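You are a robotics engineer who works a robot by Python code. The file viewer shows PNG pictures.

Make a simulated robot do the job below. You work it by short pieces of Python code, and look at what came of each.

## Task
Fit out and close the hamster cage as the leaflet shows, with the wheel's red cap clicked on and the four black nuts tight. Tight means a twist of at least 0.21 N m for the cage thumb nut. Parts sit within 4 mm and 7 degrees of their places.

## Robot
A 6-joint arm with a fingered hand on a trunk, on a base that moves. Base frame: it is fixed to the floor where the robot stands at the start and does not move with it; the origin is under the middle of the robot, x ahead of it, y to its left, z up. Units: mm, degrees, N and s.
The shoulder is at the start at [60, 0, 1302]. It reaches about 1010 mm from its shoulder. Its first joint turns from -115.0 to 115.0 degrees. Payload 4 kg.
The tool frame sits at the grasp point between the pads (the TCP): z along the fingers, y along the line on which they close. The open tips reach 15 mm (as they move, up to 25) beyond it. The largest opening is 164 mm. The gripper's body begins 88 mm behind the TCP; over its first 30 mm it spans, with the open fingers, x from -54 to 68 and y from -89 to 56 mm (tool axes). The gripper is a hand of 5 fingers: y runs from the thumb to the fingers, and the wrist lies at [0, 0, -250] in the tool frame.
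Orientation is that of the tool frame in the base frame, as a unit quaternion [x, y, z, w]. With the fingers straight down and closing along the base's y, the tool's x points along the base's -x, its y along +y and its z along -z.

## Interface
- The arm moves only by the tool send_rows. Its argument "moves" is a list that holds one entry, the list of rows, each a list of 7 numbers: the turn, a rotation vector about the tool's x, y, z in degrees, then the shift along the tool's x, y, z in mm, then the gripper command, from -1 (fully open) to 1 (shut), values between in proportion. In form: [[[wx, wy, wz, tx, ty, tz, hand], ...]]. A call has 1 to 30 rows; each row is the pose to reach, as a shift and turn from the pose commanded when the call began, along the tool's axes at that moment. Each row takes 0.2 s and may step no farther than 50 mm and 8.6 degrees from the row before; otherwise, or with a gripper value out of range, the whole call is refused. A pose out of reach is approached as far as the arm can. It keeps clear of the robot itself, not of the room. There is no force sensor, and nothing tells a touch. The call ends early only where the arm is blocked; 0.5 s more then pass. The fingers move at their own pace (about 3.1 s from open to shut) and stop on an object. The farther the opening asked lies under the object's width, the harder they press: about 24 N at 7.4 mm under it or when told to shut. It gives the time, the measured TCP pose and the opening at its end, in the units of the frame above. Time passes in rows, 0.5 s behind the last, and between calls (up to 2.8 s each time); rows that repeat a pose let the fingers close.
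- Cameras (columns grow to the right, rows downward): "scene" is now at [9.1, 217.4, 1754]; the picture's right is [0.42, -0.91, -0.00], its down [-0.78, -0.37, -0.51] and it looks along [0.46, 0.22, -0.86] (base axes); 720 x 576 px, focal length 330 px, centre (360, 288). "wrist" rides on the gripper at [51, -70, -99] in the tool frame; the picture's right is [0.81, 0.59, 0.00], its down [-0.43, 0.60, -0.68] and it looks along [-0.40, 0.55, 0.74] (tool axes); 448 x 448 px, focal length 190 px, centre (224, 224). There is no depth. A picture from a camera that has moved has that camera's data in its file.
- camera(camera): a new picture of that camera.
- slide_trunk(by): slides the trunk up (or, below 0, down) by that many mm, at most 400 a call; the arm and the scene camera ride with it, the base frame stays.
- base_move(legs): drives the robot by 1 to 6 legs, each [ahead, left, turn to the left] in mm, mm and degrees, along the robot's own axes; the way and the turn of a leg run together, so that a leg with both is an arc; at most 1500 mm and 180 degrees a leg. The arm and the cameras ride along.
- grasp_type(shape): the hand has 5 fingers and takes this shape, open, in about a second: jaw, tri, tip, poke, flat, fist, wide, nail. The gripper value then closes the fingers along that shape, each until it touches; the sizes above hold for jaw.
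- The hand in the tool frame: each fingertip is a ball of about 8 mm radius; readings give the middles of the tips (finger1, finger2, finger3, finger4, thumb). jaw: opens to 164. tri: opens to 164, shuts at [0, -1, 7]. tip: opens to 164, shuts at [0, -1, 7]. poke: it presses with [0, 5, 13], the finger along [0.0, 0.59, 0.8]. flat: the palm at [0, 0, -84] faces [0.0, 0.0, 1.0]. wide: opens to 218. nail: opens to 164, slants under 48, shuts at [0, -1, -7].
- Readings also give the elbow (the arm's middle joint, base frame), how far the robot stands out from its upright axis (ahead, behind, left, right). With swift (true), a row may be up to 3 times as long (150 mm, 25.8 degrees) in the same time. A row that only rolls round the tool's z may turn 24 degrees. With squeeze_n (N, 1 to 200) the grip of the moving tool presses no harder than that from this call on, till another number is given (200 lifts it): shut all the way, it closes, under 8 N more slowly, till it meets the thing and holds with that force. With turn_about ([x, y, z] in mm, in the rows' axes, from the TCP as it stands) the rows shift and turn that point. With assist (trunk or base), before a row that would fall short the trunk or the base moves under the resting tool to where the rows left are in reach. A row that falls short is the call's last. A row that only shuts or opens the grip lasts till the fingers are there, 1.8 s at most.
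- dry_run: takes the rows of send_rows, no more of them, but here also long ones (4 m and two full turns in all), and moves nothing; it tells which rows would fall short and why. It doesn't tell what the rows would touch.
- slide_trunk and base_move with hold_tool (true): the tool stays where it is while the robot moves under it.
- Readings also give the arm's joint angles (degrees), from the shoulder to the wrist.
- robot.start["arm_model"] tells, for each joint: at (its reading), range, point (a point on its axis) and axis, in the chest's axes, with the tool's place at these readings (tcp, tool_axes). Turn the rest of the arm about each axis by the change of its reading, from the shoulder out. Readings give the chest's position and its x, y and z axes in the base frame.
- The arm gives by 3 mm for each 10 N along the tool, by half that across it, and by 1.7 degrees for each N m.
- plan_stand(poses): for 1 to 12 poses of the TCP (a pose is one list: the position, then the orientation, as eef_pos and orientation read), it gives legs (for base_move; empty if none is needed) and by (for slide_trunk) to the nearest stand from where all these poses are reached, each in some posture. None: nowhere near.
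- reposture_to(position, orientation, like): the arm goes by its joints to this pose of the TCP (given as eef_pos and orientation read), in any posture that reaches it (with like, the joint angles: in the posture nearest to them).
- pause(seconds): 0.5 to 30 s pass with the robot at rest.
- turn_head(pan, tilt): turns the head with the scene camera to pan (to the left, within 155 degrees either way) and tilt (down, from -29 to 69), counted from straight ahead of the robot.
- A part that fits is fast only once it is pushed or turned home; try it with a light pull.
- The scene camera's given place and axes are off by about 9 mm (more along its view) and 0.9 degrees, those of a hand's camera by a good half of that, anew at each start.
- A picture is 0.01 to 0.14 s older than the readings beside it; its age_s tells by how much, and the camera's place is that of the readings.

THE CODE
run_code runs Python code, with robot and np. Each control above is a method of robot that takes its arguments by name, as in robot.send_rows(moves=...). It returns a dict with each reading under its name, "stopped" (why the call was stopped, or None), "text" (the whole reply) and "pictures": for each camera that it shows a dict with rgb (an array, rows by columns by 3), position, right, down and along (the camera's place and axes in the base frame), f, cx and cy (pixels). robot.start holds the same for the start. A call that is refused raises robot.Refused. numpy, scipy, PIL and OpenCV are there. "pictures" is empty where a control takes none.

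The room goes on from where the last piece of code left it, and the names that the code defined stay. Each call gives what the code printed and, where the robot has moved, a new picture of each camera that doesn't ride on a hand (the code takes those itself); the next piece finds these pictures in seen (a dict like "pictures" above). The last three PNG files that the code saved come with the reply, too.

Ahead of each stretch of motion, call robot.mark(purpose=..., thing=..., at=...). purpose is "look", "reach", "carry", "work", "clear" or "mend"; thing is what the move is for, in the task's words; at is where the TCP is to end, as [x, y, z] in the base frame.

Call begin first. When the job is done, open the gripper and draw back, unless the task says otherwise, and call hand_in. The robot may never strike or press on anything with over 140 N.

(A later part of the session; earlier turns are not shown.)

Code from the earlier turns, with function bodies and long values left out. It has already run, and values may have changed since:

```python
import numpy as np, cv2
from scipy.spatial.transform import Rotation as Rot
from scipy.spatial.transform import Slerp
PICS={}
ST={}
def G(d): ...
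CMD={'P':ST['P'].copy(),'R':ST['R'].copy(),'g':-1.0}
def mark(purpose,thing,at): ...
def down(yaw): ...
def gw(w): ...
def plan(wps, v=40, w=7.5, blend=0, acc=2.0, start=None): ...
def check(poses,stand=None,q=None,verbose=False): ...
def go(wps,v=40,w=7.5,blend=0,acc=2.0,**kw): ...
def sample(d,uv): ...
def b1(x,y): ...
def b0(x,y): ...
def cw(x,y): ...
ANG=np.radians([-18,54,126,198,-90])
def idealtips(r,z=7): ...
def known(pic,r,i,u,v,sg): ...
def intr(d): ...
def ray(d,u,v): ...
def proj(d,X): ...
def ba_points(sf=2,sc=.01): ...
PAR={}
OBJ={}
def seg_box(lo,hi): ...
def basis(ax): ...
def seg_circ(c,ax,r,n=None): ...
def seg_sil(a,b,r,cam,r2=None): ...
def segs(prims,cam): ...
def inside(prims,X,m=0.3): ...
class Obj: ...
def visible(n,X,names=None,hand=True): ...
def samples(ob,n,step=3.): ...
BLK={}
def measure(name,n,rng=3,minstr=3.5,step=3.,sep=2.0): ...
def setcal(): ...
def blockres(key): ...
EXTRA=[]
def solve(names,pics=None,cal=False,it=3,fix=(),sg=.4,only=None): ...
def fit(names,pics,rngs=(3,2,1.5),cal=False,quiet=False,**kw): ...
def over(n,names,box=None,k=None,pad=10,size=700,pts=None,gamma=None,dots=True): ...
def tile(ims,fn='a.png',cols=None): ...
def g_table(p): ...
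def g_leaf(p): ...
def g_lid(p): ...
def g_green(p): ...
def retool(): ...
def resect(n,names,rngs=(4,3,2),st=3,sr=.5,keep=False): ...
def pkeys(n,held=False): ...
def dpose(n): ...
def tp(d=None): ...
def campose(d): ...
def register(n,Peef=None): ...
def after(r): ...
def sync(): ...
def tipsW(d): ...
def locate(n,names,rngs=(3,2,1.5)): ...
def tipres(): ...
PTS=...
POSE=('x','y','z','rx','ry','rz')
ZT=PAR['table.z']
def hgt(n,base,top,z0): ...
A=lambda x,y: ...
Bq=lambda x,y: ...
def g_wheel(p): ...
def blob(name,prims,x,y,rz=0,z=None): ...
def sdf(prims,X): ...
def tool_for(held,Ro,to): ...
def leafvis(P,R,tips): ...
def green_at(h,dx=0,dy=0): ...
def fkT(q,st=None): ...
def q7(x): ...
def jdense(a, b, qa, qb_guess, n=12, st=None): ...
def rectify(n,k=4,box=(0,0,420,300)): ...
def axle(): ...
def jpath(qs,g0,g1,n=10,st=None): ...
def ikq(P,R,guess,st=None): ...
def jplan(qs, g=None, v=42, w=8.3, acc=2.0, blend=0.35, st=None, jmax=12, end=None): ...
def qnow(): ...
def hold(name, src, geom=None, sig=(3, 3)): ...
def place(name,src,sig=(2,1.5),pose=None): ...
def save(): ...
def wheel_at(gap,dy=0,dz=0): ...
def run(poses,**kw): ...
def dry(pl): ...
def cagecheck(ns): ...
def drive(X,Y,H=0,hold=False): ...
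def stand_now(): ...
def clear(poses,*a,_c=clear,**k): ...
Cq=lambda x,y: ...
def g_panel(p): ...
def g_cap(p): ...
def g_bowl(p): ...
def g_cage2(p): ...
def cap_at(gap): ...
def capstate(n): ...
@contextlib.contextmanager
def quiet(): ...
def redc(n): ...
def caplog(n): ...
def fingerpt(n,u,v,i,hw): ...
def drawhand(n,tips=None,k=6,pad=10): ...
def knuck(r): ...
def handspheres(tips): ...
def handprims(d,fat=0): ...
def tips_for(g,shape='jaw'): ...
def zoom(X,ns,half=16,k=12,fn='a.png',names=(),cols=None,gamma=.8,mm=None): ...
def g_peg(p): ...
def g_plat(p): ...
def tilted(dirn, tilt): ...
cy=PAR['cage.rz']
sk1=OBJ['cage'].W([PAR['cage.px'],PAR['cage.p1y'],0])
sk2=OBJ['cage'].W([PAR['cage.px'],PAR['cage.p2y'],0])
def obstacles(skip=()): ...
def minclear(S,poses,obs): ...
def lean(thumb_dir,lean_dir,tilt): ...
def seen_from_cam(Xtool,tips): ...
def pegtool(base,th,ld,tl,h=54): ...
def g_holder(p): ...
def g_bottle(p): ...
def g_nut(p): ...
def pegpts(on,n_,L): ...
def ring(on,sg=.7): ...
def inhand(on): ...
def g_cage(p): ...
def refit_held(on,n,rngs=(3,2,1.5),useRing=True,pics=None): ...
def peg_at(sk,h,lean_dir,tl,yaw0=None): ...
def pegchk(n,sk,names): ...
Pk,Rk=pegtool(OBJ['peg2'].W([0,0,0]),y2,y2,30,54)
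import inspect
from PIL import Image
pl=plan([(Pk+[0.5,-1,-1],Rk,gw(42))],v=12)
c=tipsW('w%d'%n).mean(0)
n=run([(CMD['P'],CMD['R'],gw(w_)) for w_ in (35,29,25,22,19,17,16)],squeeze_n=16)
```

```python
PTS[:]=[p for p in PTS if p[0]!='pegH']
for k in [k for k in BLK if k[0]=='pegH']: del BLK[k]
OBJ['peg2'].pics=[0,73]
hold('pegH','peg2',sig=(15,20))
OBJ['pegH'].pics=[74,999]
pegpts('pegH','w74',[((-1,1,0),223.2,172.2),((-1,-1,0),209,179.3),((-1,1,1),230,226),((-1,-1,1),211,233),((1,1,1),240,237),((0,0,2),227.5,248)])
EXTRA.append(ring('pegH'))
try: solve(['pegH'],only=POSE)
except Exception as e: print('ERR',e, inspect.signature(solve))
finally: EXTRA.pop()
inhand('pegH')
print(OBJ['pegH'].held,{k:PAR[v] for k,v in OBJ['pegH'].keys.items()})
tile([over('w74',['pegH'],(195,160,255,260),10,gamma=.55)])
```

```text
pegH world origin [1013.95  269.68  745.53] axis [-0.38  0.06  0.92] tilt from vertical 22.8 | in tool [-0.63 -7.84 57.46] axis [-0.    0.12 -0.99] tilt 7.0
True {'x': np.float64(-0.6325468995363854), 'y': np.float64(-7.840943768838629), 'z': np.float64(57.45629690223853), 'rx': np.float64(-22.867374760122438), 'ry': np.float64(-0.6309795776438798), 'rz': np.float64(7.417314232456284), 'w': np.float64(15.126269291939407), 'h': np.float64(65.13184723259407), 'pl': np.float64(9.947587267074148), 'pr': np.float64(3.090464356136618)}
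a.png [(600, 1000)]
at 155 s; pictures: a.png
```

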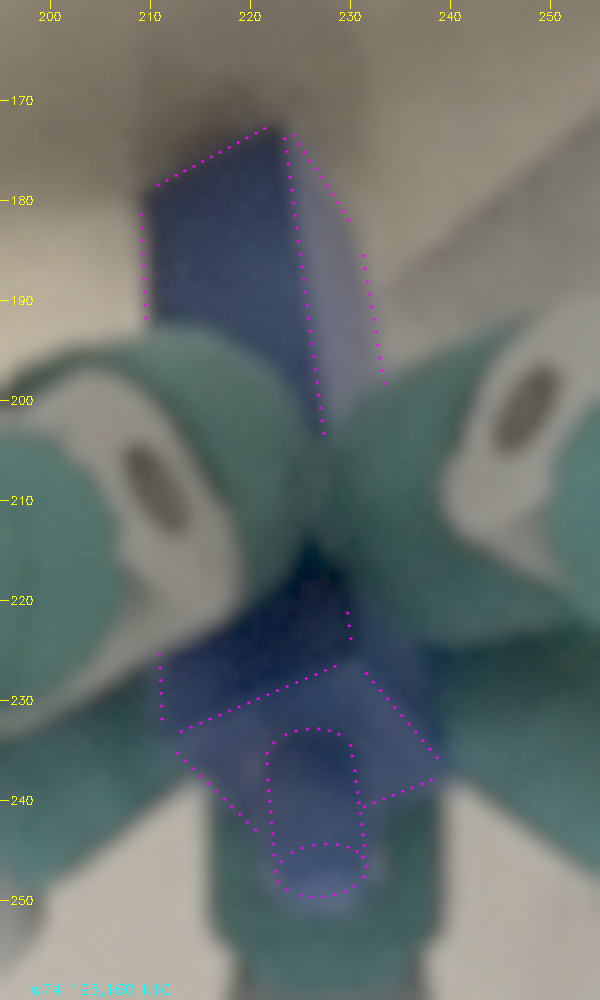

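```python
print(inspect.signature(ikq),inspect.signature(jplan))
for yaw0 in (0,90,180,270):
    P,R=peg_at(sk1,0,270,8,yaw0);print(yaw0,P,'thumb dir',np.degrees(np.arctan2(-R[1,1],-R[0,1]))%360,'lean',np.degrees(np.arccos(-R[2,2])),np.degrees(np.arctan2(-R[1,2],-R[0,2]))%360)
S=handspheres(ST['tips']);S2=handspheres(tips_for(gw(29)))
obs=obstacles(skip=('pegH','table'))
for ld in (270,285,300):
  for tl in (4,6,8,10):
    print(ld,tl,[ (round(minclear(S,[peg_at(sk1,h,ld,tl,90)],obs),1),round(minclear(S2,[peg_at(sk1,h,ld,tl,90)],obs),1)) for h in (10,0,-6,-12,-17)])
```

```text
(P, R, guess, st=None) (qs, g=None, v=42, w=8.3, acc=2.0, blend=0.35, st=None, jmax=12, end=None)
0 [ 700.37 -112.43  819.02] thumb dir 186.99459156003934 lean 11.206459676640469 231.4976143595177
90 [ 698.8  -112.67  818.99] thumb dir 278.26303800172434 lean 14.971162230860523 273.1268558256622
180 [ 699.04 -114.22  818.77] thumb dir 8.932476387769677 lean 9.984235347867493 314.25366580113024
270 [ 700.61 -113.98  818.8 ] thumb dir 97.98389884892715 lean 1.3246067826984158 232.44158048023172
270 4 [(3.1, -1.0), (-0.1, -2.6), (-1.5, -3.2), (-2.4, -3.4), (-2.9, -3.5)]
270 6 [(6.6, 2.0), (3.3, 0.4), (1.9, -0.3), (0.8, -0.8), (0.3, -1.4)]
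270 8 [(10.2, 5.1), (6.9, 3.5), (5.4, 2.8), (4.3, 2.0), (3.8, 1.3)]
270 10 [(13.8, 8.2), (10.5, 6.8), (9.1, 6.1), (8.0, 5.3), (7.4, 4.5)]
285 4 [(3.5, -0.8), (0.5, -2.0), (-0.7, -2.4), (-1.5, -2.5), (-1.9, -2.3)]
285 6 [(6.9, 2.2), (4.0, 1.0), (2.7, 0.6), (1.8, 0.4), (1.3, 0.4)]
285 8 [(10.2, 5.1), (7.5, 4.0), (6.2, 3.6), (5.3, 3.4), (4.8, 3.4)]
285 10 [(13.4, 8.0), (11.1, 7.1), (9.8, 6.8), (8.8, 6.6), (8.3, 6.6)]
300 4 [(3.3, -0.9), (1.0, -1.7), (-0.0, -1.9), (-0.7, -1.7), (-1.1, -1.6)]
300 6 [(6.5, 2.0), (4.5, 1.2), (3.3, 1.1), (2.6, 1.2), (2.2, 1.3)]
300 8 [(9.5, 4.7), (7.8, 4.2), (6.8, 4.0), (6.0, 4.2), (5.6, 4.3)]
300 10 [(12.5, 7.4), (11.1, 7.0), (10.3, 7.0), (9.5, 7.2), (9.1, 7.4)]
at 155 s; pictures: none, as the robot has not moved
```

```python
Ph,Rh=peg_at(sk1,14,285,7,90)
print(ikq(Ph,Rh,qnow()))
P0=CMD['P'].copy();R0=CMD['R']
ax=-Rh[:,2]
Rm=Slerp([0,1],Rot.from_matrix([R0,Rh]))
wps=[(P0+[-5,0,45],R0,None,.7),(np.array([930,190,980]),Rm(.4).as_matrix()),(np.array([790,-20,1060]),Rm(.85).as_matrix()),(Ph+[0,-25,170],Rh),(Ph+[0,-12,60],Rh,None,.7),(Ph,Rh,None,.4)]
pl=plan(wps,v=42,blend=.8)
print(len(pl));clear(pl,held='pegH',tips=ST['tips'],skip=('table',));dry(pl);check(pl)
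```

```text
[  29.28   17.82    0.    115.61   12.77   56.36 -135.15]
28
clear: wheelP/f3 9.6@27, wheelP/k3 10.3@27, cage/held 12.9@27, wheelP/f2 14.3@27, wheelP/k2 15.4@27
dry: ['every row is in reach']
28 rows; max err 0.0 qmin [ -22.79    7.     85.25  -32.13   30.61 -135.15] qmax [ 31.58  42.33 115.61  18.1   80.23  57.57] max step 15.25094467535293 end [  29.28   17.82  115.61   12.77   56.36 -135.15]
at 155 s; pictures: scene
```

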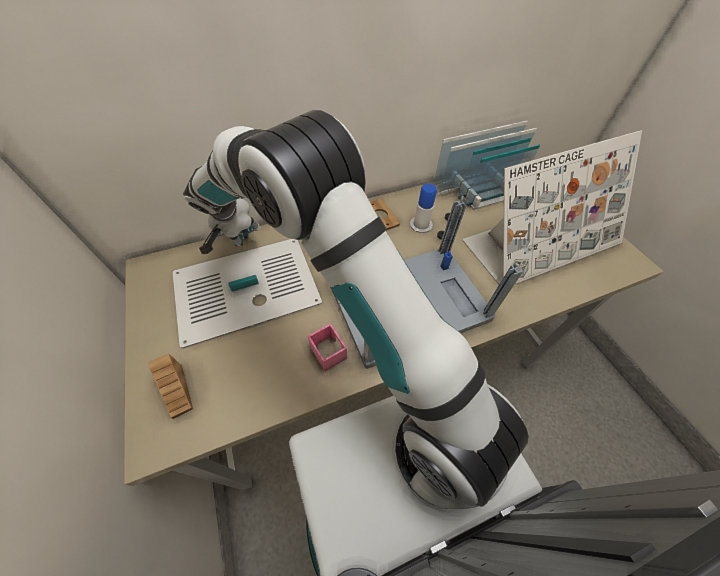

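```python
wps=[(P0+[-5,0,45],R0,None,.7),(np.array([930,170,950]),Rm(.4).as_matrix()),(np.array([790,-50,1020]),Rm(.85).as_matrix()),(Ph+[0,-28,165],Rh),(Ph+[0,-14,60],Rh,None,.7),(Ph,Rh,None,.4)]
pl=plan(wps,v=42,blend=.8)
m=clear(pl,held='pegH',tips=ST['tips'],skip=('table',));ok=dry(pl);check(pl)
if ok and m>7:
    mark('carry','second blue post',peg_at(sk1,-12,285,7,90)[0])
    n=run(pl)
    print(ST['tips'])
    pegchk(n,sk1,['cage','wheelP'])
```

```text
clear: wheelP/f3 9.6@26, wheelP/k3 10.3@26, cage/held 12.9@26, wheelP/f2 14.3@26, wheelP/k2 15.4@26
dry: ['every row is in reach']
27 rows; max err 0.0 qmin [ -22.78    8.22   85.25  -32.12   30.62 -135.15] qmax [ 31.8   42.32 115.61  19.14  78.75  57.57] max step 15.949551944463128 end [  29.28   17.82  115.61   12.77   56.36 -135.15]
pic 75 t 161.7 stopped None P [ 702.23 -109.84  834.47] err [1.61 1.58 1.33] rot err [ 0.21  0.33 -0.07] w 21.8 q [  28.9   17.6    0.   115.6   13.    56.6 -134.6] chest [245.81  53.28 999.8 ]
[[ 12.   -4.5   4. ]
 [  8.1  10.6   4.5]
 [ -6.4  10.5   3.8]
 [-13.7  -5.    4.3]
 [  0.1 -15.7   5.3]]
w75 dp [ 0.47 -0.51 -0.74 -0.    0.03 -0.08] sd [0.08 0.05 0.12] {'cage': (306, 0.21), 'wheelP': (12, 1.16)} tool [ 702.71 -110.35  833.73]
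foot-socket [ 1.73  1.27 14.62] dev [2.08 1.07 0.59] [ 12.   -4.5   4.    8.1  10.6   4.5  -6.4  10.5   3.8 -13.7  -5.    4.3   0.1 -15.7   5.3]
a.png [(480, 720), (480, 720)]
at 162 s; pictures: scene, a.png
```

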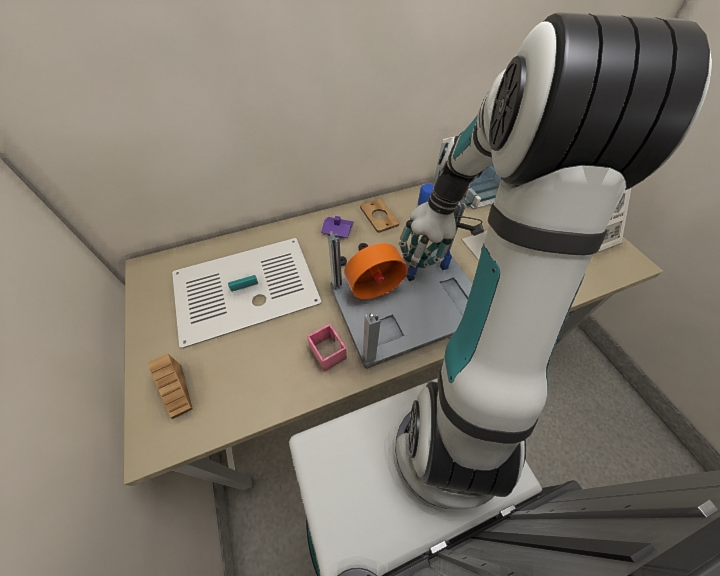

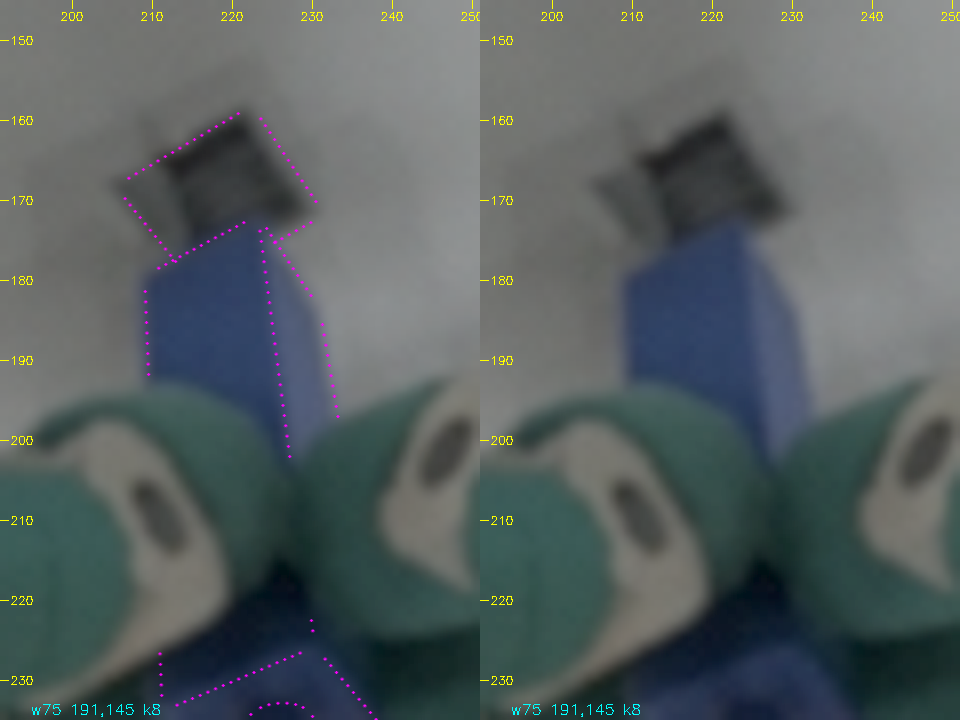

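```python
locate('s75',['cage'])
zoom(sk1+[0,0,15],['s75'],half=18,k=24,names=['pegH','cage','peg1P'])
```

```text
s75 dp [ 0.61 -0.23 -0.22 -0.01 -0.   -0.05] sd [0.56 0.51 0.67] {'cage': (181, 0.12)} tool [ 702.71 -110.35  833.73]
a.png [(864, 864)]
at 162 s; pictures: a.png
```

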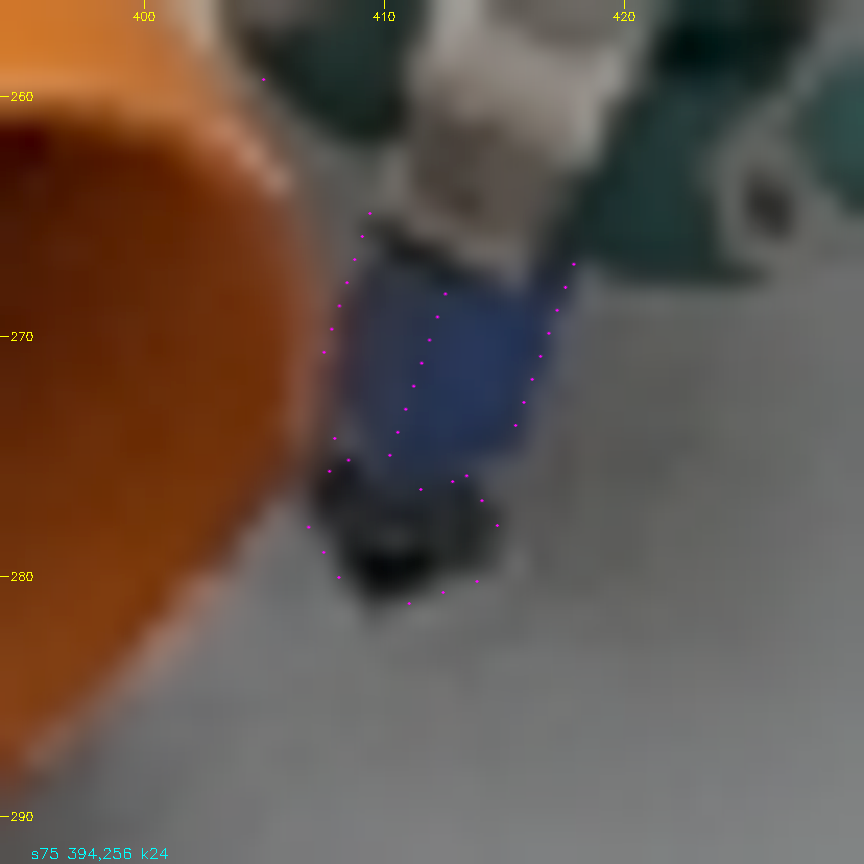

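```python
P,R=peg_at(sk1,-2,285,7,90)
n=go([(P+[-1.3,-0.6,0],R,None)],v=6)
pegchk(n,sk1,['cage'])
```

```text
pic 76 t 163.1 stopped None P [ 700.42 -111.05  817.41] err [1.09 0.97 0.27] rot err [ 0.11  0.26 -0.04] w 21.8 q [  29.2   19.3    0.   116.2   13.3   54.5 -135.5] chest [245.81  53.28 999.8 ]
w76 dp [ 0.11  0.37 -0.2   0.    0.01 -0.12] sd [0.08 0.06 0.11] {'cage': (262, 0.2)} tool [ 700.53 -110.68  817.2 ]
foot-socket [-0.35  0.85 -1.92] dev [1.2  1.34 0.07] [ 12.   -4.5   4.    7.4  10.8   5.3  -6.4  10.5   3.8 -14.5  -4.4   3.7  -0.1 -14.5   3.8]
a.png [(480, 720), (480, 720)]
at 163 s; pictures: scene, a.png
```

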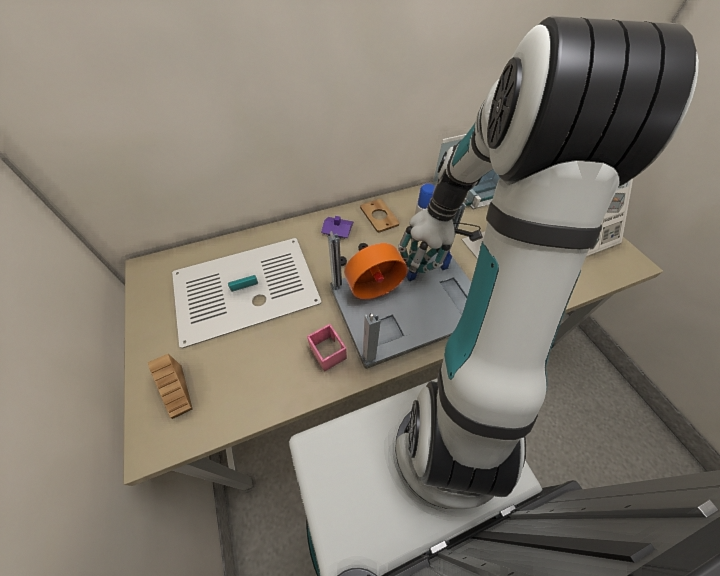

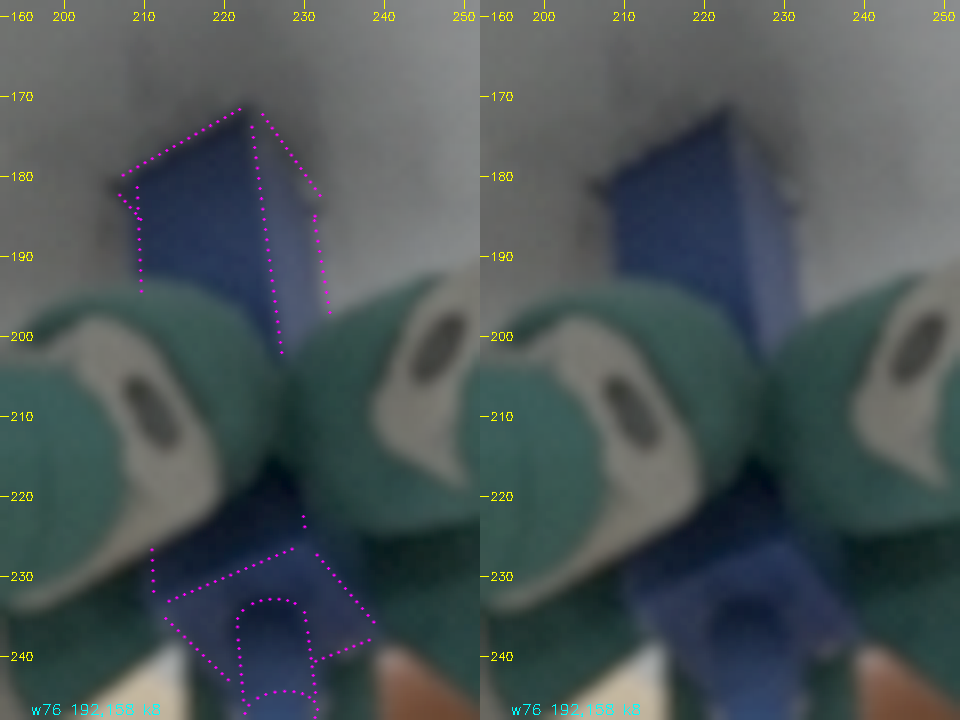

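```python
P,R=peg_at(sk1,-18.5,285,7,90)
n=go([(P+[-1.4,1.2,0],R,None)],v=5)
pegchk(n,sk1,['cage'])
```

```text
pic 77 t 164.6 stopped None P [ 699.61 -108.53  805.94] err [0.38 1.69 5.31] rot err [-0.03  0.08 -0.01] w 21.9 q [  29.    20.4    0.   116.9   13.7   52.6 -135.9] chest [245.48  53.67 999.8 ]
w77 dp [-0.    0.26 -1.07 -0.03  0.   -0.16] sd [0.07 0.05 0.13] {'cage': (291, 0.28)} tool [ 699.6  -108.28  804.88]
foot-socket [ -1.09   3.08 -14.26] dev [0.37 1.95 4.24] [ 12.   -4.5   4.    8.   11.9   4.6  -6.5  10.7   4.4 -14.5  -4.4   3.7  -0.1 -14.5   3.8]
a.png [(480, 720), (480, 720)]
at 165 s; pictures: scene, a.png
```

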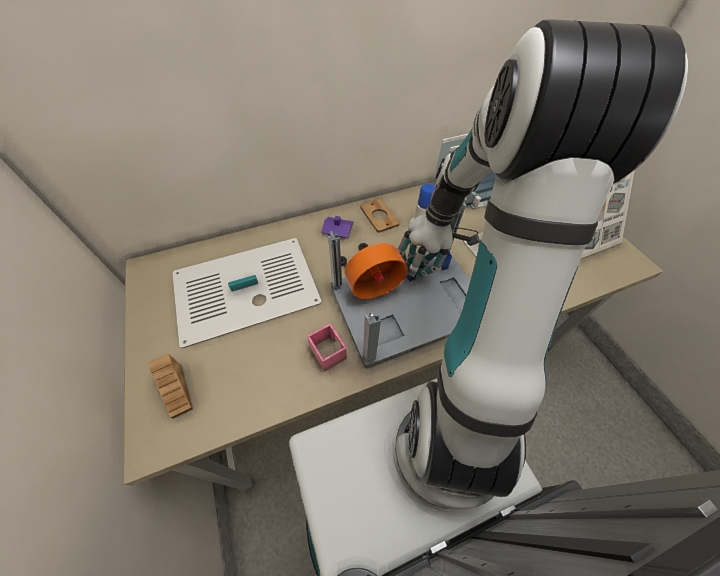

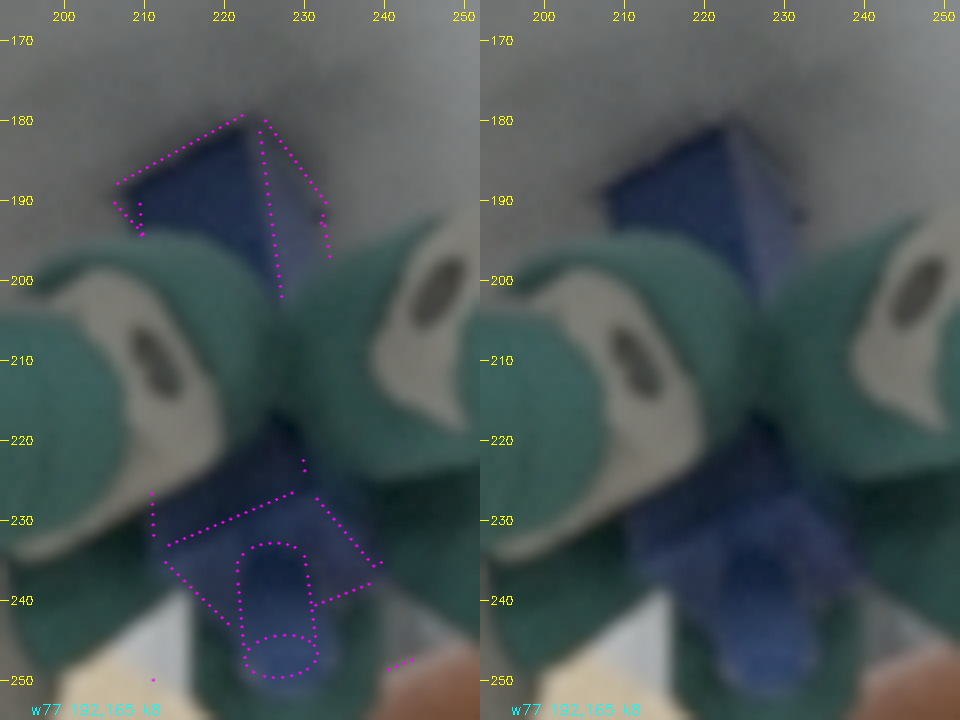

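```python
P1=CMD['P']+[0,-2,4];R1=CMD['R']
pl=[(P1,R1,CMD['g']),(P1,R1,gw(22)),(P1,R1,gw(27)),(P1,R1,gw(30)),(P1,R1,gw(30))]
pl+=plan([(P1+[0,-3,35],R1,gw(32)),(P1+[0,-12,60],R1,gw(34))],v=14,start=pl[-1],blend=.5)
clear(pl,skip=('table','pegH'))
mark('clear','second blue post',pl[-1][0])
n=run(pl)
OBJ['pegH'].pics=[74,77]
locate(n,['cage'])
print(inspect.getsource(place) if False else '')
o=Obj('peg2P',OBJ['peg1P'].geom,dict(x=(sk1[0],2),y=(sk1[1],2),z=(sk1[2]-17,4),rx=(0,3),ry=(0,3),rz=(cy,3),w='peg1.w',h='peg1.h',pl='peg1.pl',pr='peg1.pr'),pics=[n,999])
zoom(sk1+[0,0,25],['w%d'%n],half=50,k=8,names=['peg2P','peg1P','cage'])
```

```text
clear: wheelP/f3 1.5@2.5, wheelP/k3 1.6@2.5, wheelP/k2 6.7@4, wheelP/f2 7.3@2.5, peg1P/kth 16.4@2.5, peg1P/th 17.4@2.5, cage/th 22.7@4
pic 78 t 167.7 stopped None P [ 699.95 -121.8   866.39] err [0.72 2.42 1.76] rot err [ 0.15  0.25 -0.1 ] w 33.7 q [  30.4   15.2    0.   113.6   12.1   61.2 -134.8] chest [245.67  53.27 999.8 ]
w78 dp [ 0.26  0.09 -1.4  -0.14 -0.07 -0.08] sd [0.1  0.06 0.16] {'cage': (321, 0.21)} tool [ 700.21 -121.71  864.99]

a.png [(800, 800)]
at 168 s; pictures: scene, a.png
```

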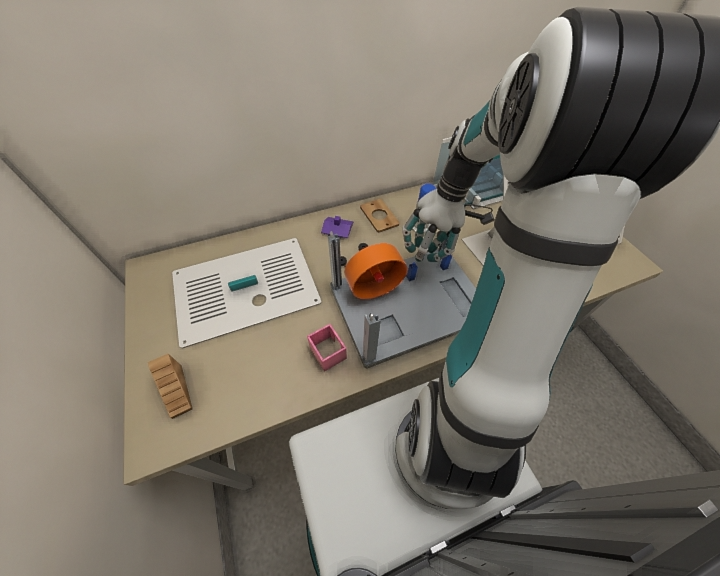

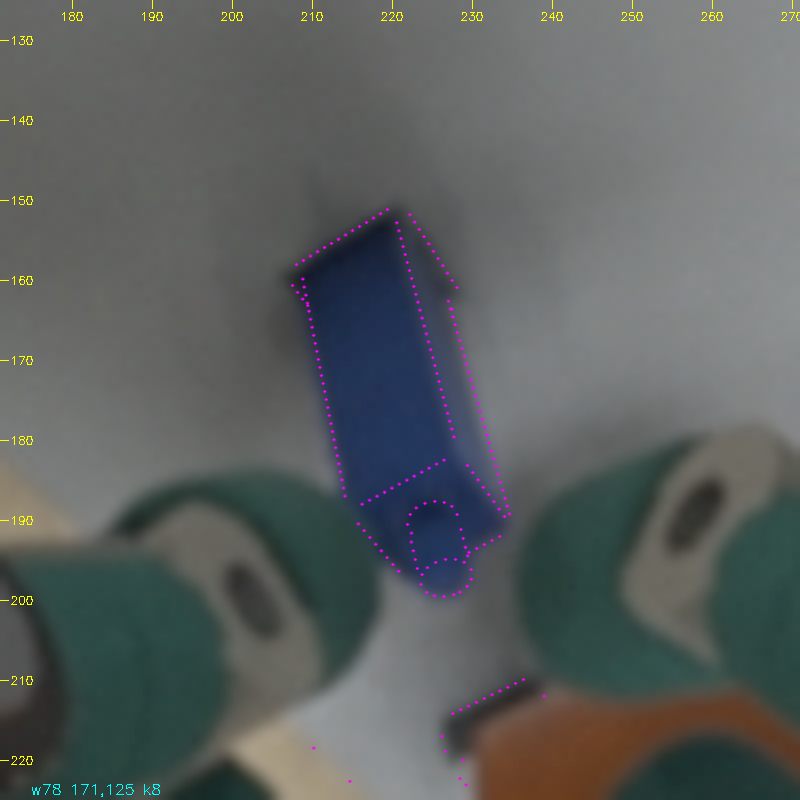

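```python
locate('s78',['cage'])
fit(['peg2P'],['w78','s78'],(2,1.5,1),only=POSE)
for k in ('peg1P','peg2P'):
    R,t=OBJ[k].pose();print(k,t,R[:,2],'pin top',OBJ[k].W([0,0,75]))
zoom((sk1+sk2)/2+[0,0,25],['s78'],half=36,k=12,names=['peg2P','peg1P'],fn='a.png')
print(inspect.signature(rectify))
import os;print(sorted(os.listdir('.')))
```

```text
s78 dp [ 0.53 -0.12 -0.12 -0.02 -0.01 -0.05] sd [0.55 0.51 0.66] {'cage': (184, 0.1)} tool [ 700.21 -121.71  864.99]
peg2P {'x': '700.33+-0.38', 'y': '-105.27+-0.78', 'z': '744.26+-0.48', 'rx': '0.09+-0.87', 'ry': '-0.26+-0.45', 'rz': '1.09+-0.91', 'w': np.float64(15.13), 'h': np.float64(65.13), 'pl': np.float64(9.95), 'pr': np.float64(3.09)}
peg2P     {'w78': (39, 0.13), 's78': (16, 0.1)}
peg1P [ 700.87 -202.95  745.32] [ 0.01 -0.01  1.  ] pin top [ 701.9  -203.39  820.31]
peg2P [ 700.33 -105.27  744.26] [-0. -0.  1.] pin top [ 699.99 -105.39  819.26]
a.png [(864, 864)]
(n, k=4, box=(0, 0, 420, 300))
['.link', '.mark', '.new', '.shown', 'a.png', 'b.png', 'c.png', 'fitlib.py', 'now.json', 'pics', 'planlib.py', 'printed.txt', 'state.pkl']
at 168 s; pictures: a.png
```

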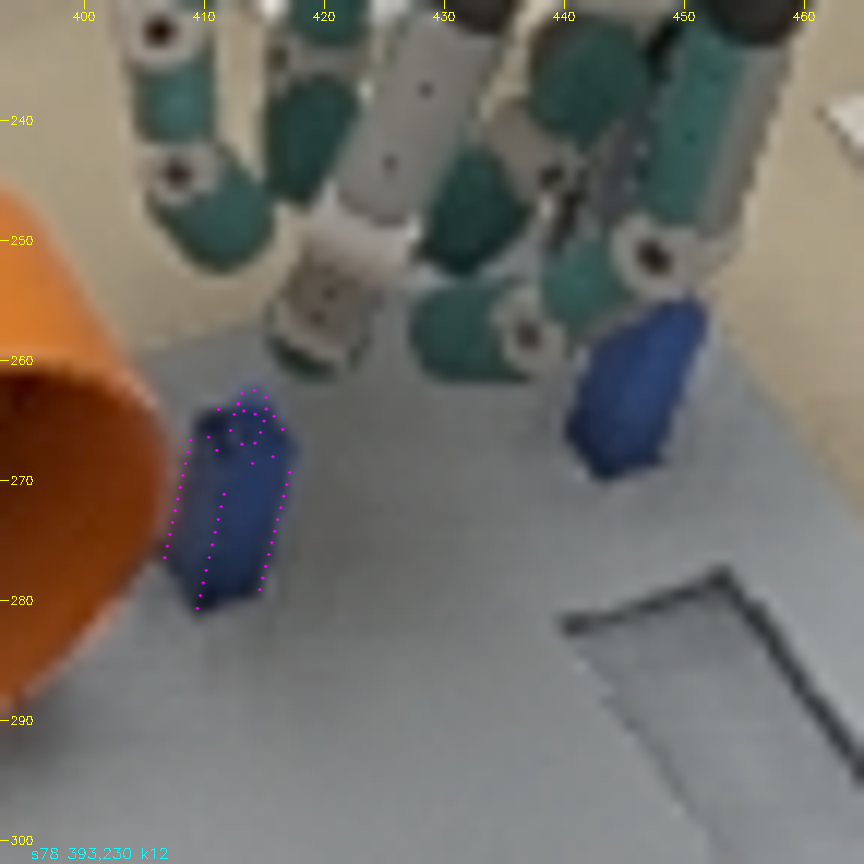

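```python
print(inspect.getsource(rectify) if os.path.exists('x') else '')
import os
best=[]
Rl,tl_=OBJ['leaf'].pose()
print(OBJ['leaf'].geom(OBJ['leaf'].p()),Rl,tl_)
for k in PICS:
    try:
        c,Rr=campose(G(k));X=OBJ['leaf'].W([0,0,0]);
        ctr=np.array([670,-530,875.]);u=proj(k,ctr);d=(ctr-c)@Rr[:,2]
        H,W=G(k)['rgb'].shape[:2]
        if d>0 and 0<u[0]<W and 0<u[1]<H: best.append((round(G(k)['f']/d,2),k))
    except Exception as e: pass
print(sorted(best)[::-1][:14])
print(OBJ['plat'].geom(OBJ['plat'].p()),{k:round(float(PAR[v]),2) for k,v in OBJ['plat'].keys.items()})
```

```text
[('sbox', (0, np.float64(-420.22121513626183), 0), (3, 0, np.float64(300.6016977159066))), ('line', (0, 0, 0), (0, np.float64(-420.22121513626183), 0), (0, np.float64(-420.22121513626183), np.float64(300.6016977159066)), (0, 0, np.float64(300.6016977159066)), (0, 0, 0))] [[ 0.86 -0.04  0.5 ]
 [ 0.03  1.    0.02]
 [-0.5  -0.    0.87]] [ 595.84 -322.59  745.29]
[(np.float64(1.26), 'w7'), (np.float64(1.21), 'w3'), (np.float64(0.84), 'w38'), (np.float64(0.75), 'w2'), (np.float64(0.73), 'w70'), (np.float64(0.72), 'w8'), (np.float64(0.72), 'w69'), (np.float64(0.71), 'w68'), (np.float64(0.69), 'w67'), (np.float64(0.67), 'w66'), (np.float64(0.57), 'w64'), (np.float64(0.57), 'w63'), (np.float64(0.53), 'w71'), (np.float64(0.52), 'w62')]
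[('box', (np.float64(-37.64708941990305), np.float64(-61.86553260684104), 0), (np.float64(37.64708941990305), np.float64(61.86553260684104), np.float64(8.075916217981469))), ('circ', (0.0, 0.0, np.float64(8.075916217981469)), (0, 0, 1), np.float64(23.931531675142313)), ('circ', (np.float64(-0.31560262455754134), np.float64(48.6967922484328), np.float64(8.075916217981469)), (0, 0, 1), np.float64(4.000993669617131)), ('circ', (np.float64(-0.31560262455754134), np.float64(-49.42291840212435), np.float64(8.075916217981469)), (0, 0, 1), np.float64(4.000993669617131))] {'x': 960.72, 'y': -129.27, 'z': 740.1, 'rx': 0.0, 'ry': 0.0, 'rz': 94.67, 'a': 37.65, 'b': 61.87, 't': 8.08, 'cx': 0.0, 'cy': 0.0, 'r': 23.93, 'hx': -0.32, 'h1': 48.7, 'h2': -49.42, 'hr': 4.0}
at 168 s; pictures: none, as the robot has not moved
```

```python
for k,fn in (('w7','a.png'),('w3','b.png')):
    im=rectify(k,k=4)
    print(type(im))
    try:
        (im if isinstance(im,Image.Image) else Image.fromarray(im)).save(fn)
    except Exception as e: print(e)
```

```text
<class 'numpy.ndarray'>
<class 'numpy.ndarray'>
at 168 s; pictures: a.png, b.png
```

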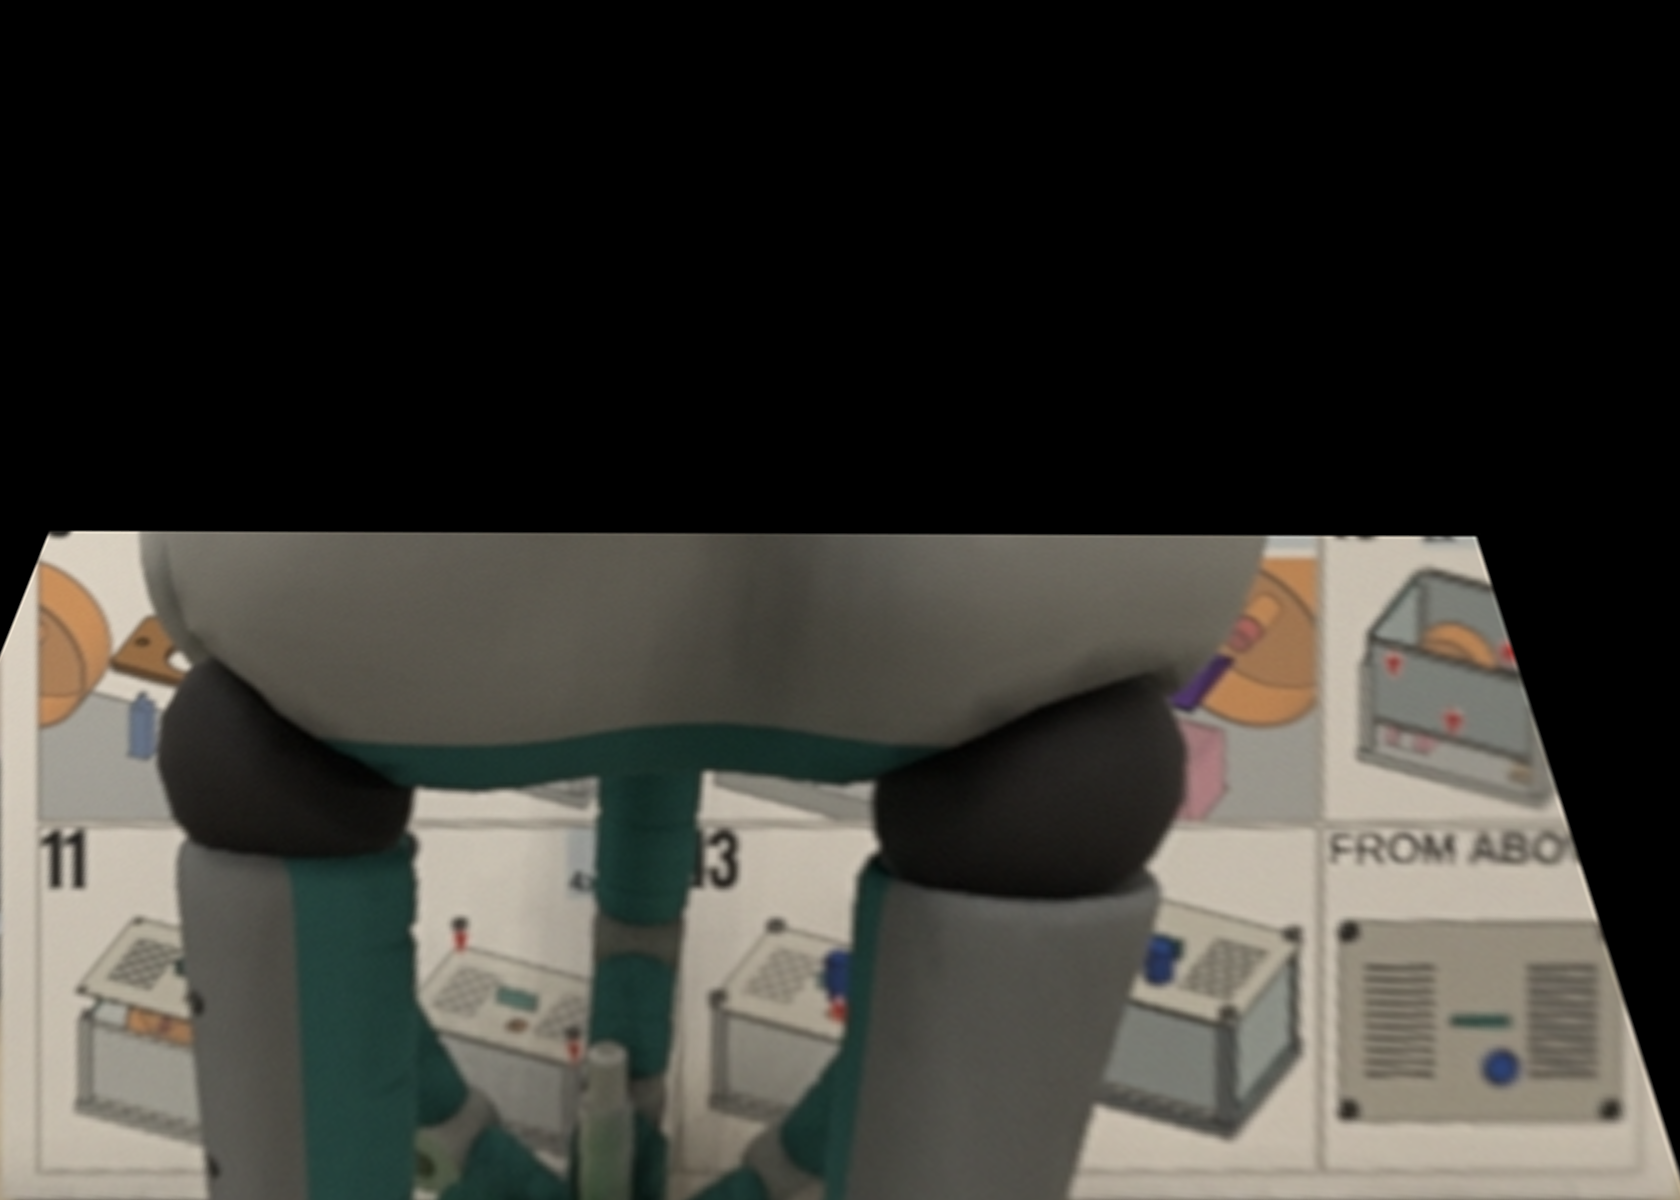

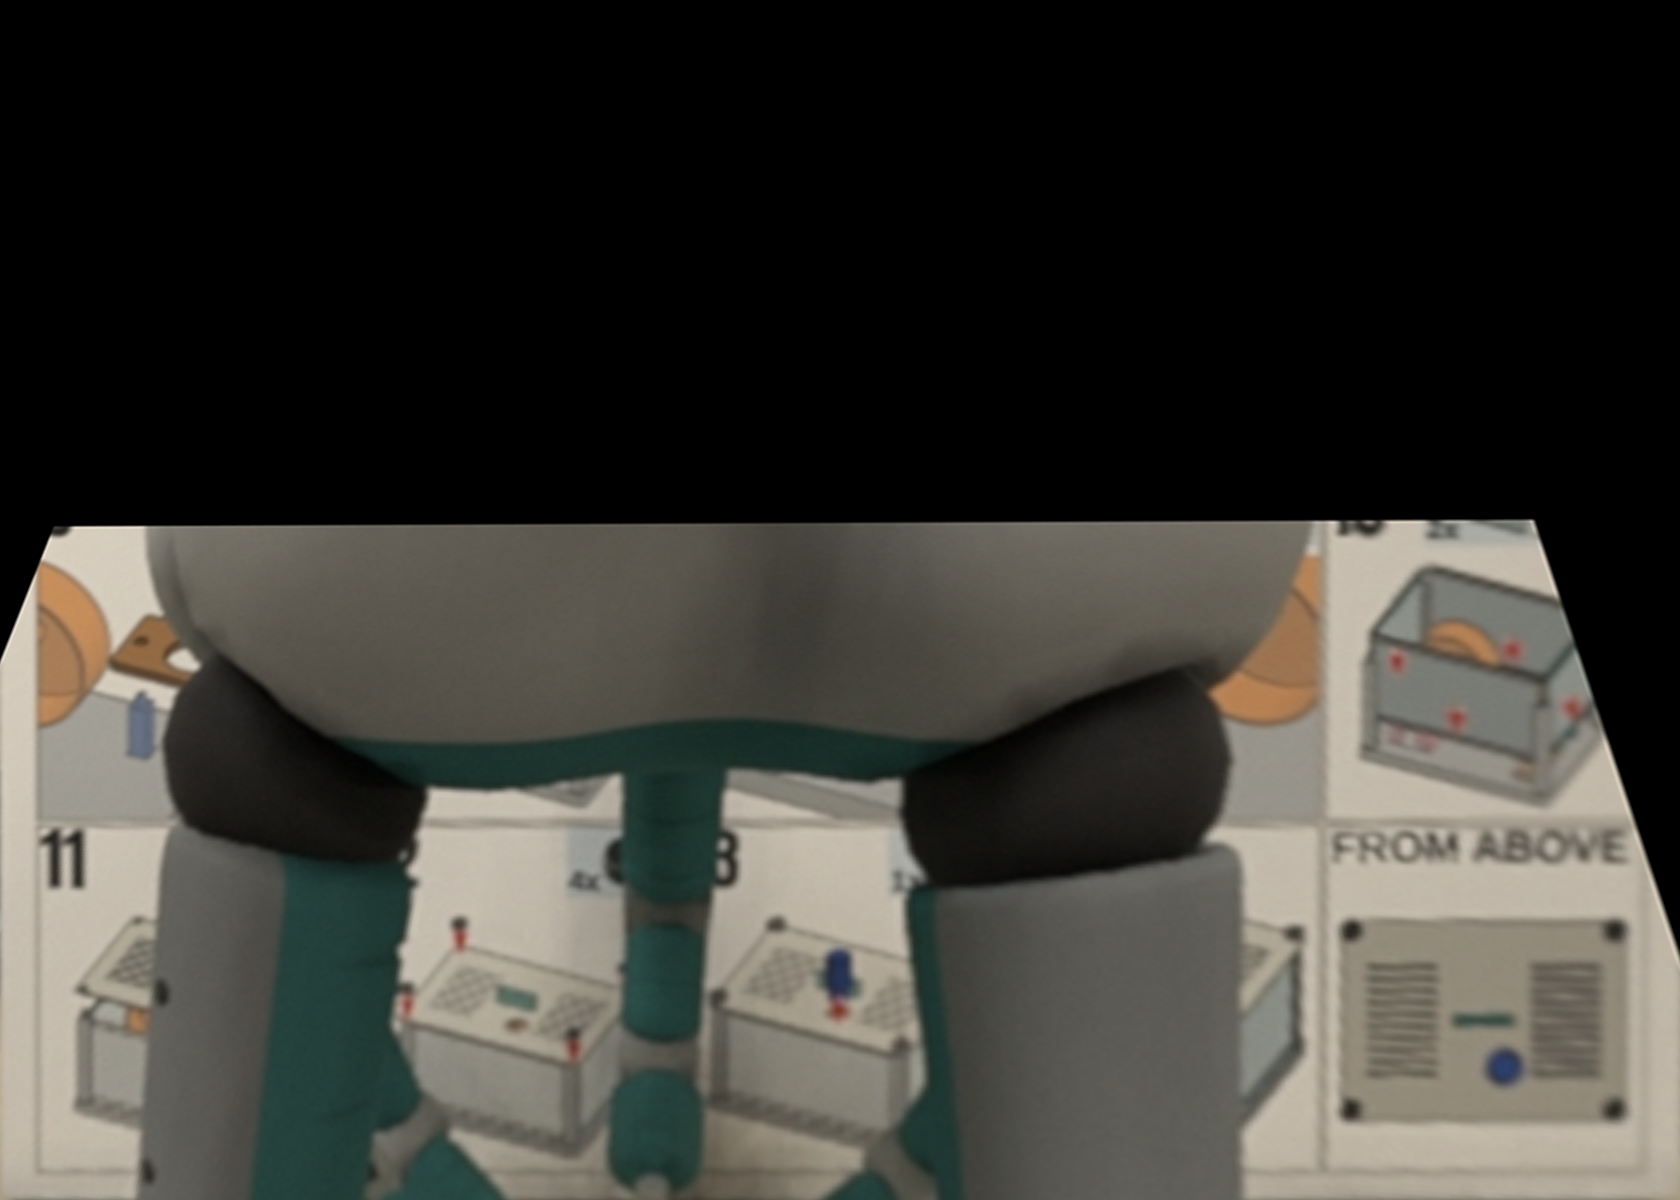

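```python
for r in (10,20,30,45,56,65,74,85,90,118): print(r,np.round(knuck(r),1))
pc=(OBJ['peg1P'].W([0,0,65.1])+OBJ['peg2P'].W([0,0,65.1]))/2;print(pc)
def ringtips(poly_a,poly_b,yaw,off=(0,0),z=6,pad=7.5):
    # tips radius at touching a rectangle (half sizes a along obj x, b along obj y), tool yaw (dir of tool y) in obj frame
    R=down(yaw);out=[]
    for a in ANG:
        d=(R@np.array([np.cos(a),np.sin(a),0]))[:2]
        rs=np.arange(110,0,-.1);p=np.array(off)+rs[:,None]*d
        q=np.maximum(np.abs(p)-[poly_a,poly_b],0);i=np.argmax(np.hypot(*q.T)<=pad);r=rs[i]
        out.append([r*np.cos(a),r*np.sin(a),z])
    return np.array(out)
obs=obstacles(skip=('table','plat','peg1P','peg2P'))
def grow(t,d): 
    r=np.hypot(t[:,0],t[:,1]);return np.c_[t[:,:2]*((r+d)/r)[:,None],t[:,2]]
def who(S,P,R,obs,top=3):
    X=S[:,:3]@R.T+P;res={}
    for nm,Ro,t,pr in obs:
        d=sdf(pr,(X-t)@Ro)-S[:,3]
        for lab in np.unique(S[:,4]):
            res[(nm,int(lab))]=d[S[:,4]==lab].min()
    return [(k,round(float(v),1)) for k,v in sorted(res.items(),key=lambda kv:kv[1])[:top]]
for yaw in range(0,360,18):
    t=ringtips(37.6,61.9,yaw);R=down(yaw+cy);P=pc+[0,0,8+6]
    print(yaw,np.round(np.hypot(t[:,0],t[:,1])),who(handspheres(t),P,R,obs),'| up20',who(handspheres(t),P+[0,0,20],R,obs,1))
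```

```text
10 [ 48.3 -37.3  29.  -12.1]
20 [ 54.5 -39.1  38.3 -12.3]
30 [ 60.4 -40.8  47.1 -12.6]
45 [ 68.5 -43.8  60.1 -13. ]
56 [ 70.4 -44.7  66.9 -14.1]
65 [ 71.6 -45.3  72.2 -15.2]
74 [ 72.8 -45.9  77.5 -16.2]
85 [ 74.3 -46.7  84.  -17.4]
90 [ 75. -47.  87. -18.]
118 [ 87.1 -54.5 106.6 -31.1]
[ 700.9  -154.35  809.89]
0 [73. 56. 56. 73. 45.] [(('wheelP', 0), 4.8), (('cage', 12), 10.4), (('cage', 2), 11.4)] | up20 [(('wheelP', 0), 6.4)]
18 [77. 77. 47. 69. 47.] [(('wheelP', 0), 18.5), (('cage', 5), 19.2), (('cage', 13), 23.7)] | up20 [(('wheelP', 0), 19.0)]
36 [56. 73. 45. 73. 56.] [(('cage', 3), 0.9), (('cage', 13), 1.3), (('wheelP', 1), 5.8)] | up20 [(('cage', 3), 0.9)]
54 [47. 69. 47. 77. 77.] [(('cage', 3), -11.3), (('cage', 13), -7.5), (('wheelP', 1), 3.3)] | up20 [(('cage', 3), -11.3)]
72 [45. 73. 56. 56. 73.] [(('wheelP', 1), 4.8), (('cage', 13), 10.4), (('cage', 3), 11.4)] | up20 [(('wheelP', 1), 6.4)]
90 [47. 77. 77. 47. 69.] [(('wheelP', 1), 18.5), (('cage', 5), 19.2), (('cage', 14), 23.7)] | up20 [(('wheelP', 1), 19.0)]
108 [56. 56. 73. 45. 73.] [(('cage', 4), 0.9), (('cage', 14), 1.3), (('wheelP', 2), 5.8)] | up20 [(('cage', 4), 0.9)]
126 [77. 47. 69. 47. 77.] [(('cage', 4), -11.3), (('cage', 14), -7.5), (('wheelP', 2), 3.3)] | up20 [(('cage', 4), -11.3)]
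144 [73. 45. 73. 56. 56.] [(('cage', 7), -14.3), (('studs', 7), 0.5), (('wheelP', 2), 4.8)] | up20 [(('studs', 7), 0.6)]
162 [69. 47. 77. 77. 47.] [(('studs', 7), -21.6), (('cage', 7), -19.8), (('wheelP', 2), 18.5)] | up20 [(('studs', 7), -19.7)]
180 [73. 56. 56. 73. 45.] [(('cage', 7), -1.1), (('cage', 0), 0.9), (('cage', 10), 1.3)] | up20 [(('cage', 0), 0.9)]
198 [77. 77. 47. 69. 47.] [(('cage', 0), -11.3), (('cage', 10), -7.5), (('wheelP', 3), 3.3)] | up20 [(('cage', 0), -11.3)]
216 [56. 73. 45. 73. 56.] [(('wheelP', 3), 4.8), (('cage', 10), 10.4), (('cage', 0), 11.4)] | up20 [(('wheelP', 3), 6.4)]
234 [47. 69. 47. 77. 77.] [(('wheelP', 3), 18.5), (('cage', 5), 19.2), (('cage', 11), 23.7)] | up20 [(('wheelP', 3), 19.0)]
252 [45. 73. 56. 56. 73.] [(('cage', 1), 0.9), (('cage', 11), 1.3), (('wheelP', 4), 5.8)] | up20 [(('cage', 1), 0.9)]
270 [47. 77. 77. 47. 69.] [(('cage', 1), -11.3), (('cage', 11), -7.5), (('wheelP', 4), 3.3)] | up20 [(('cage', 1), -11.3)]
288 [56. 56. 73. 45. 73.] [(('wheelP', 4), 4.8), (('cage', 11), 10.4), (('cage', 1), 11.4)] | up20 [(('wheelP', 4), 6.4)]
306 [77. 47. 69. 47. 77.] [(('wheelP', 4), 18.5), (('cage', 5), 19.2), (('wheelP', 7), 22.1)] | up20 [(('wheelP', 4), 19.0)]
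324 [73. 45. 73. 56. 56.] [(('cage', 2), 0.9), (('cage', 12), 1.3), (('wheelP', 0), 5.8)] | up20 [(('cage', 2), 0.9)]
342 [69. 47. 77. 77. 47.] [(('cage', 2), -11.3), (('cage', 12), -7.5), (('wheelP', 0), 3.3)] | up20 [(('cage', 2), -11.3)]
at 168 s; pictures: none, as the robot has not moved
```

```python
Rp,tp_=OBJ['plat'].pose()
yp=PAR['plat.rz']+90-180
Rg=down(yp);Pg=np.array([*(tp_[:2]-8.5*Rg[:2,1]),ZT+15])
print(yp,Pg,ikq(Pg,Rg,qnow()))
t=ringtips(37.6,61.9,90,off=(0,-8.5));print(np.round(t,1))
for tt in (t,idealtips(81)):
    print(who(handspheres(tt),pc+[0,-8.5,14],down(90+cy),obs,4))
sync();P0=CMD['P'].copy();R0=CMD['R']
Rm=Slerp([0,1],Rot.from_matrix([R0,Rg]))
wps=[(P0+[0,-10,70],R0,gw(40)),(np.array([760,-130,1000]),Rm(.25).as_matrix(),gw(70)),(np.array([880,-125,985]),Rm(.75).as_matrix(),gw(125)),(Pg+[0,0,130],Rg,gw(156)),(Pg+[0,0,40],Rg,gw(156),.6)]
pl=plan(wps,v=42,blend=.8)
m=clear(pl,skip=('table',));ok=dry(pl);check(pl)
print(who(handspheres(idealtips(86)),Pg,Rg,obstacles(skip=('table',)),5))
```

```text
4.670396660831187 [ 952.24 -129.97  754.43] [ 15.86  53.54   0.    67.46  -0.04  59.07 -20.41]
[[ 45.1 -14.6   6. ]
 [ 45.1  62.1   6. ]
 [-45.1  62.1   6. ]
 [-45.1 -14.6   6. ]
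 [  0.  -60.8   6. ]]
[(('cage', 5), 12.5), (('cage', 13), 23.4), (('cage', 14), 23.8), (('cage', 3), 24.4)]
[(('cage', 5), 12.5), (('cage', 13), 23.4), (('cage', 14), 23.8), (('cage', 3), 24.7)]
clear: bottle/f4 18.2@14.5, holder/f4 18.6@19
dry: ['every row is in reach']
20 rows; max err 0.0 qmin [  15.85   10.95   64.16   -0.04   62.51 -134.09] qmax [ 30.52  50.39 112.84  11.77  76.13 -20.41] max step 9.238004643426493 end [ 15.85  50.39  66.99  -0.04  62.68 -20.41]
[(('plat', 1), 5.4), (('plat', 2), 5.4), (('holder', 3), 8.6), (('holder', 13), 25.6), (('plat', 4), 25.7)]
at 168 s; pictures: scene
```

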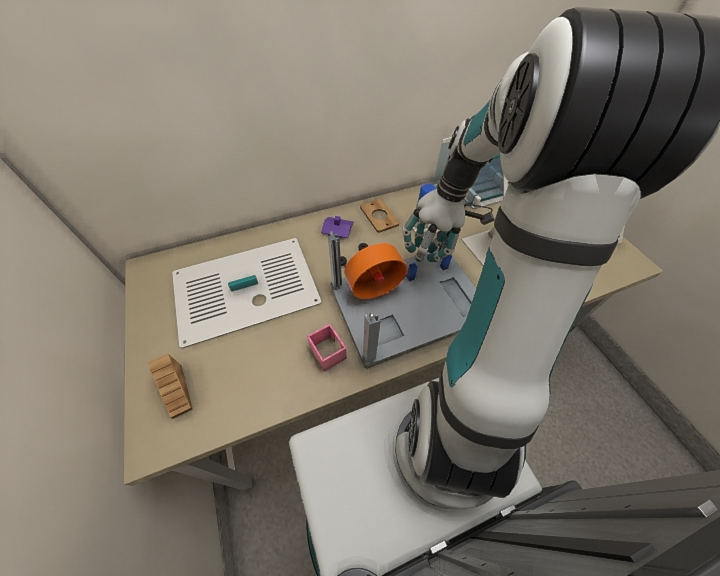

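```python
wps=[(P0+[0,-10,70],R0,gw(40)),(np.array([760,-130,1000]),Rm(.25).as_matrix(),gw(70)),(np.array([880,-125,985]),Rm(.75).as_matrix(),gw(125)),(Pg+[0,0,130],Rg,gw(158)),(Pg+[0,0,45],Rg,gw(158),.6)]
pl=plan(wps,v=42,blend=.8)
m=clear(pl,skip=('table',));ok=dry(pl)
if ok and m>10:
    mark('reach','platform',Pg)
    n=run(pl)
    print(ST['tips'])
    locate(n,['plat','table','holder'])
    tile([over('w%d'%n,['plat','holder','bottle','table'],(0,0,448,448),2,gamma=.8)])
```

```text
clear: bottle/f4 17.9@14.5, holder/f4 18.0@17
dry: ['every row is in reach']
pic 79 t 172.2 stopped None P [ 951.36 -131.24  800.21] err [-0.88 -1.27  0.79] rot err [ 0.33 -0.14  0.3 ] w 155.0 q [ 16.3  49.2   0.   68.1   0.3  62.6 -21.1] chest [ 247.71   54.19 1000.9 ]
[[ 83.4 -27.1   7.4]
 [ 51.3  70.1   7. ]
 [-51.3  71.4   7.3]
 [-83.2 -27.4   6.7]
 [ -0.7 -87.1   7.1]]
w79 dp [-0.98 -0.55 -0.33 -0.    0.01  0.08] sd [0.1  0.13 0.18] {'plat': (220, 0.28), 'holder': (32, 0.28)} tool [ 950.38 -131.79  799.88]
a.png [(896, 896)]
at 172 s; pictures: scene, a.png
```

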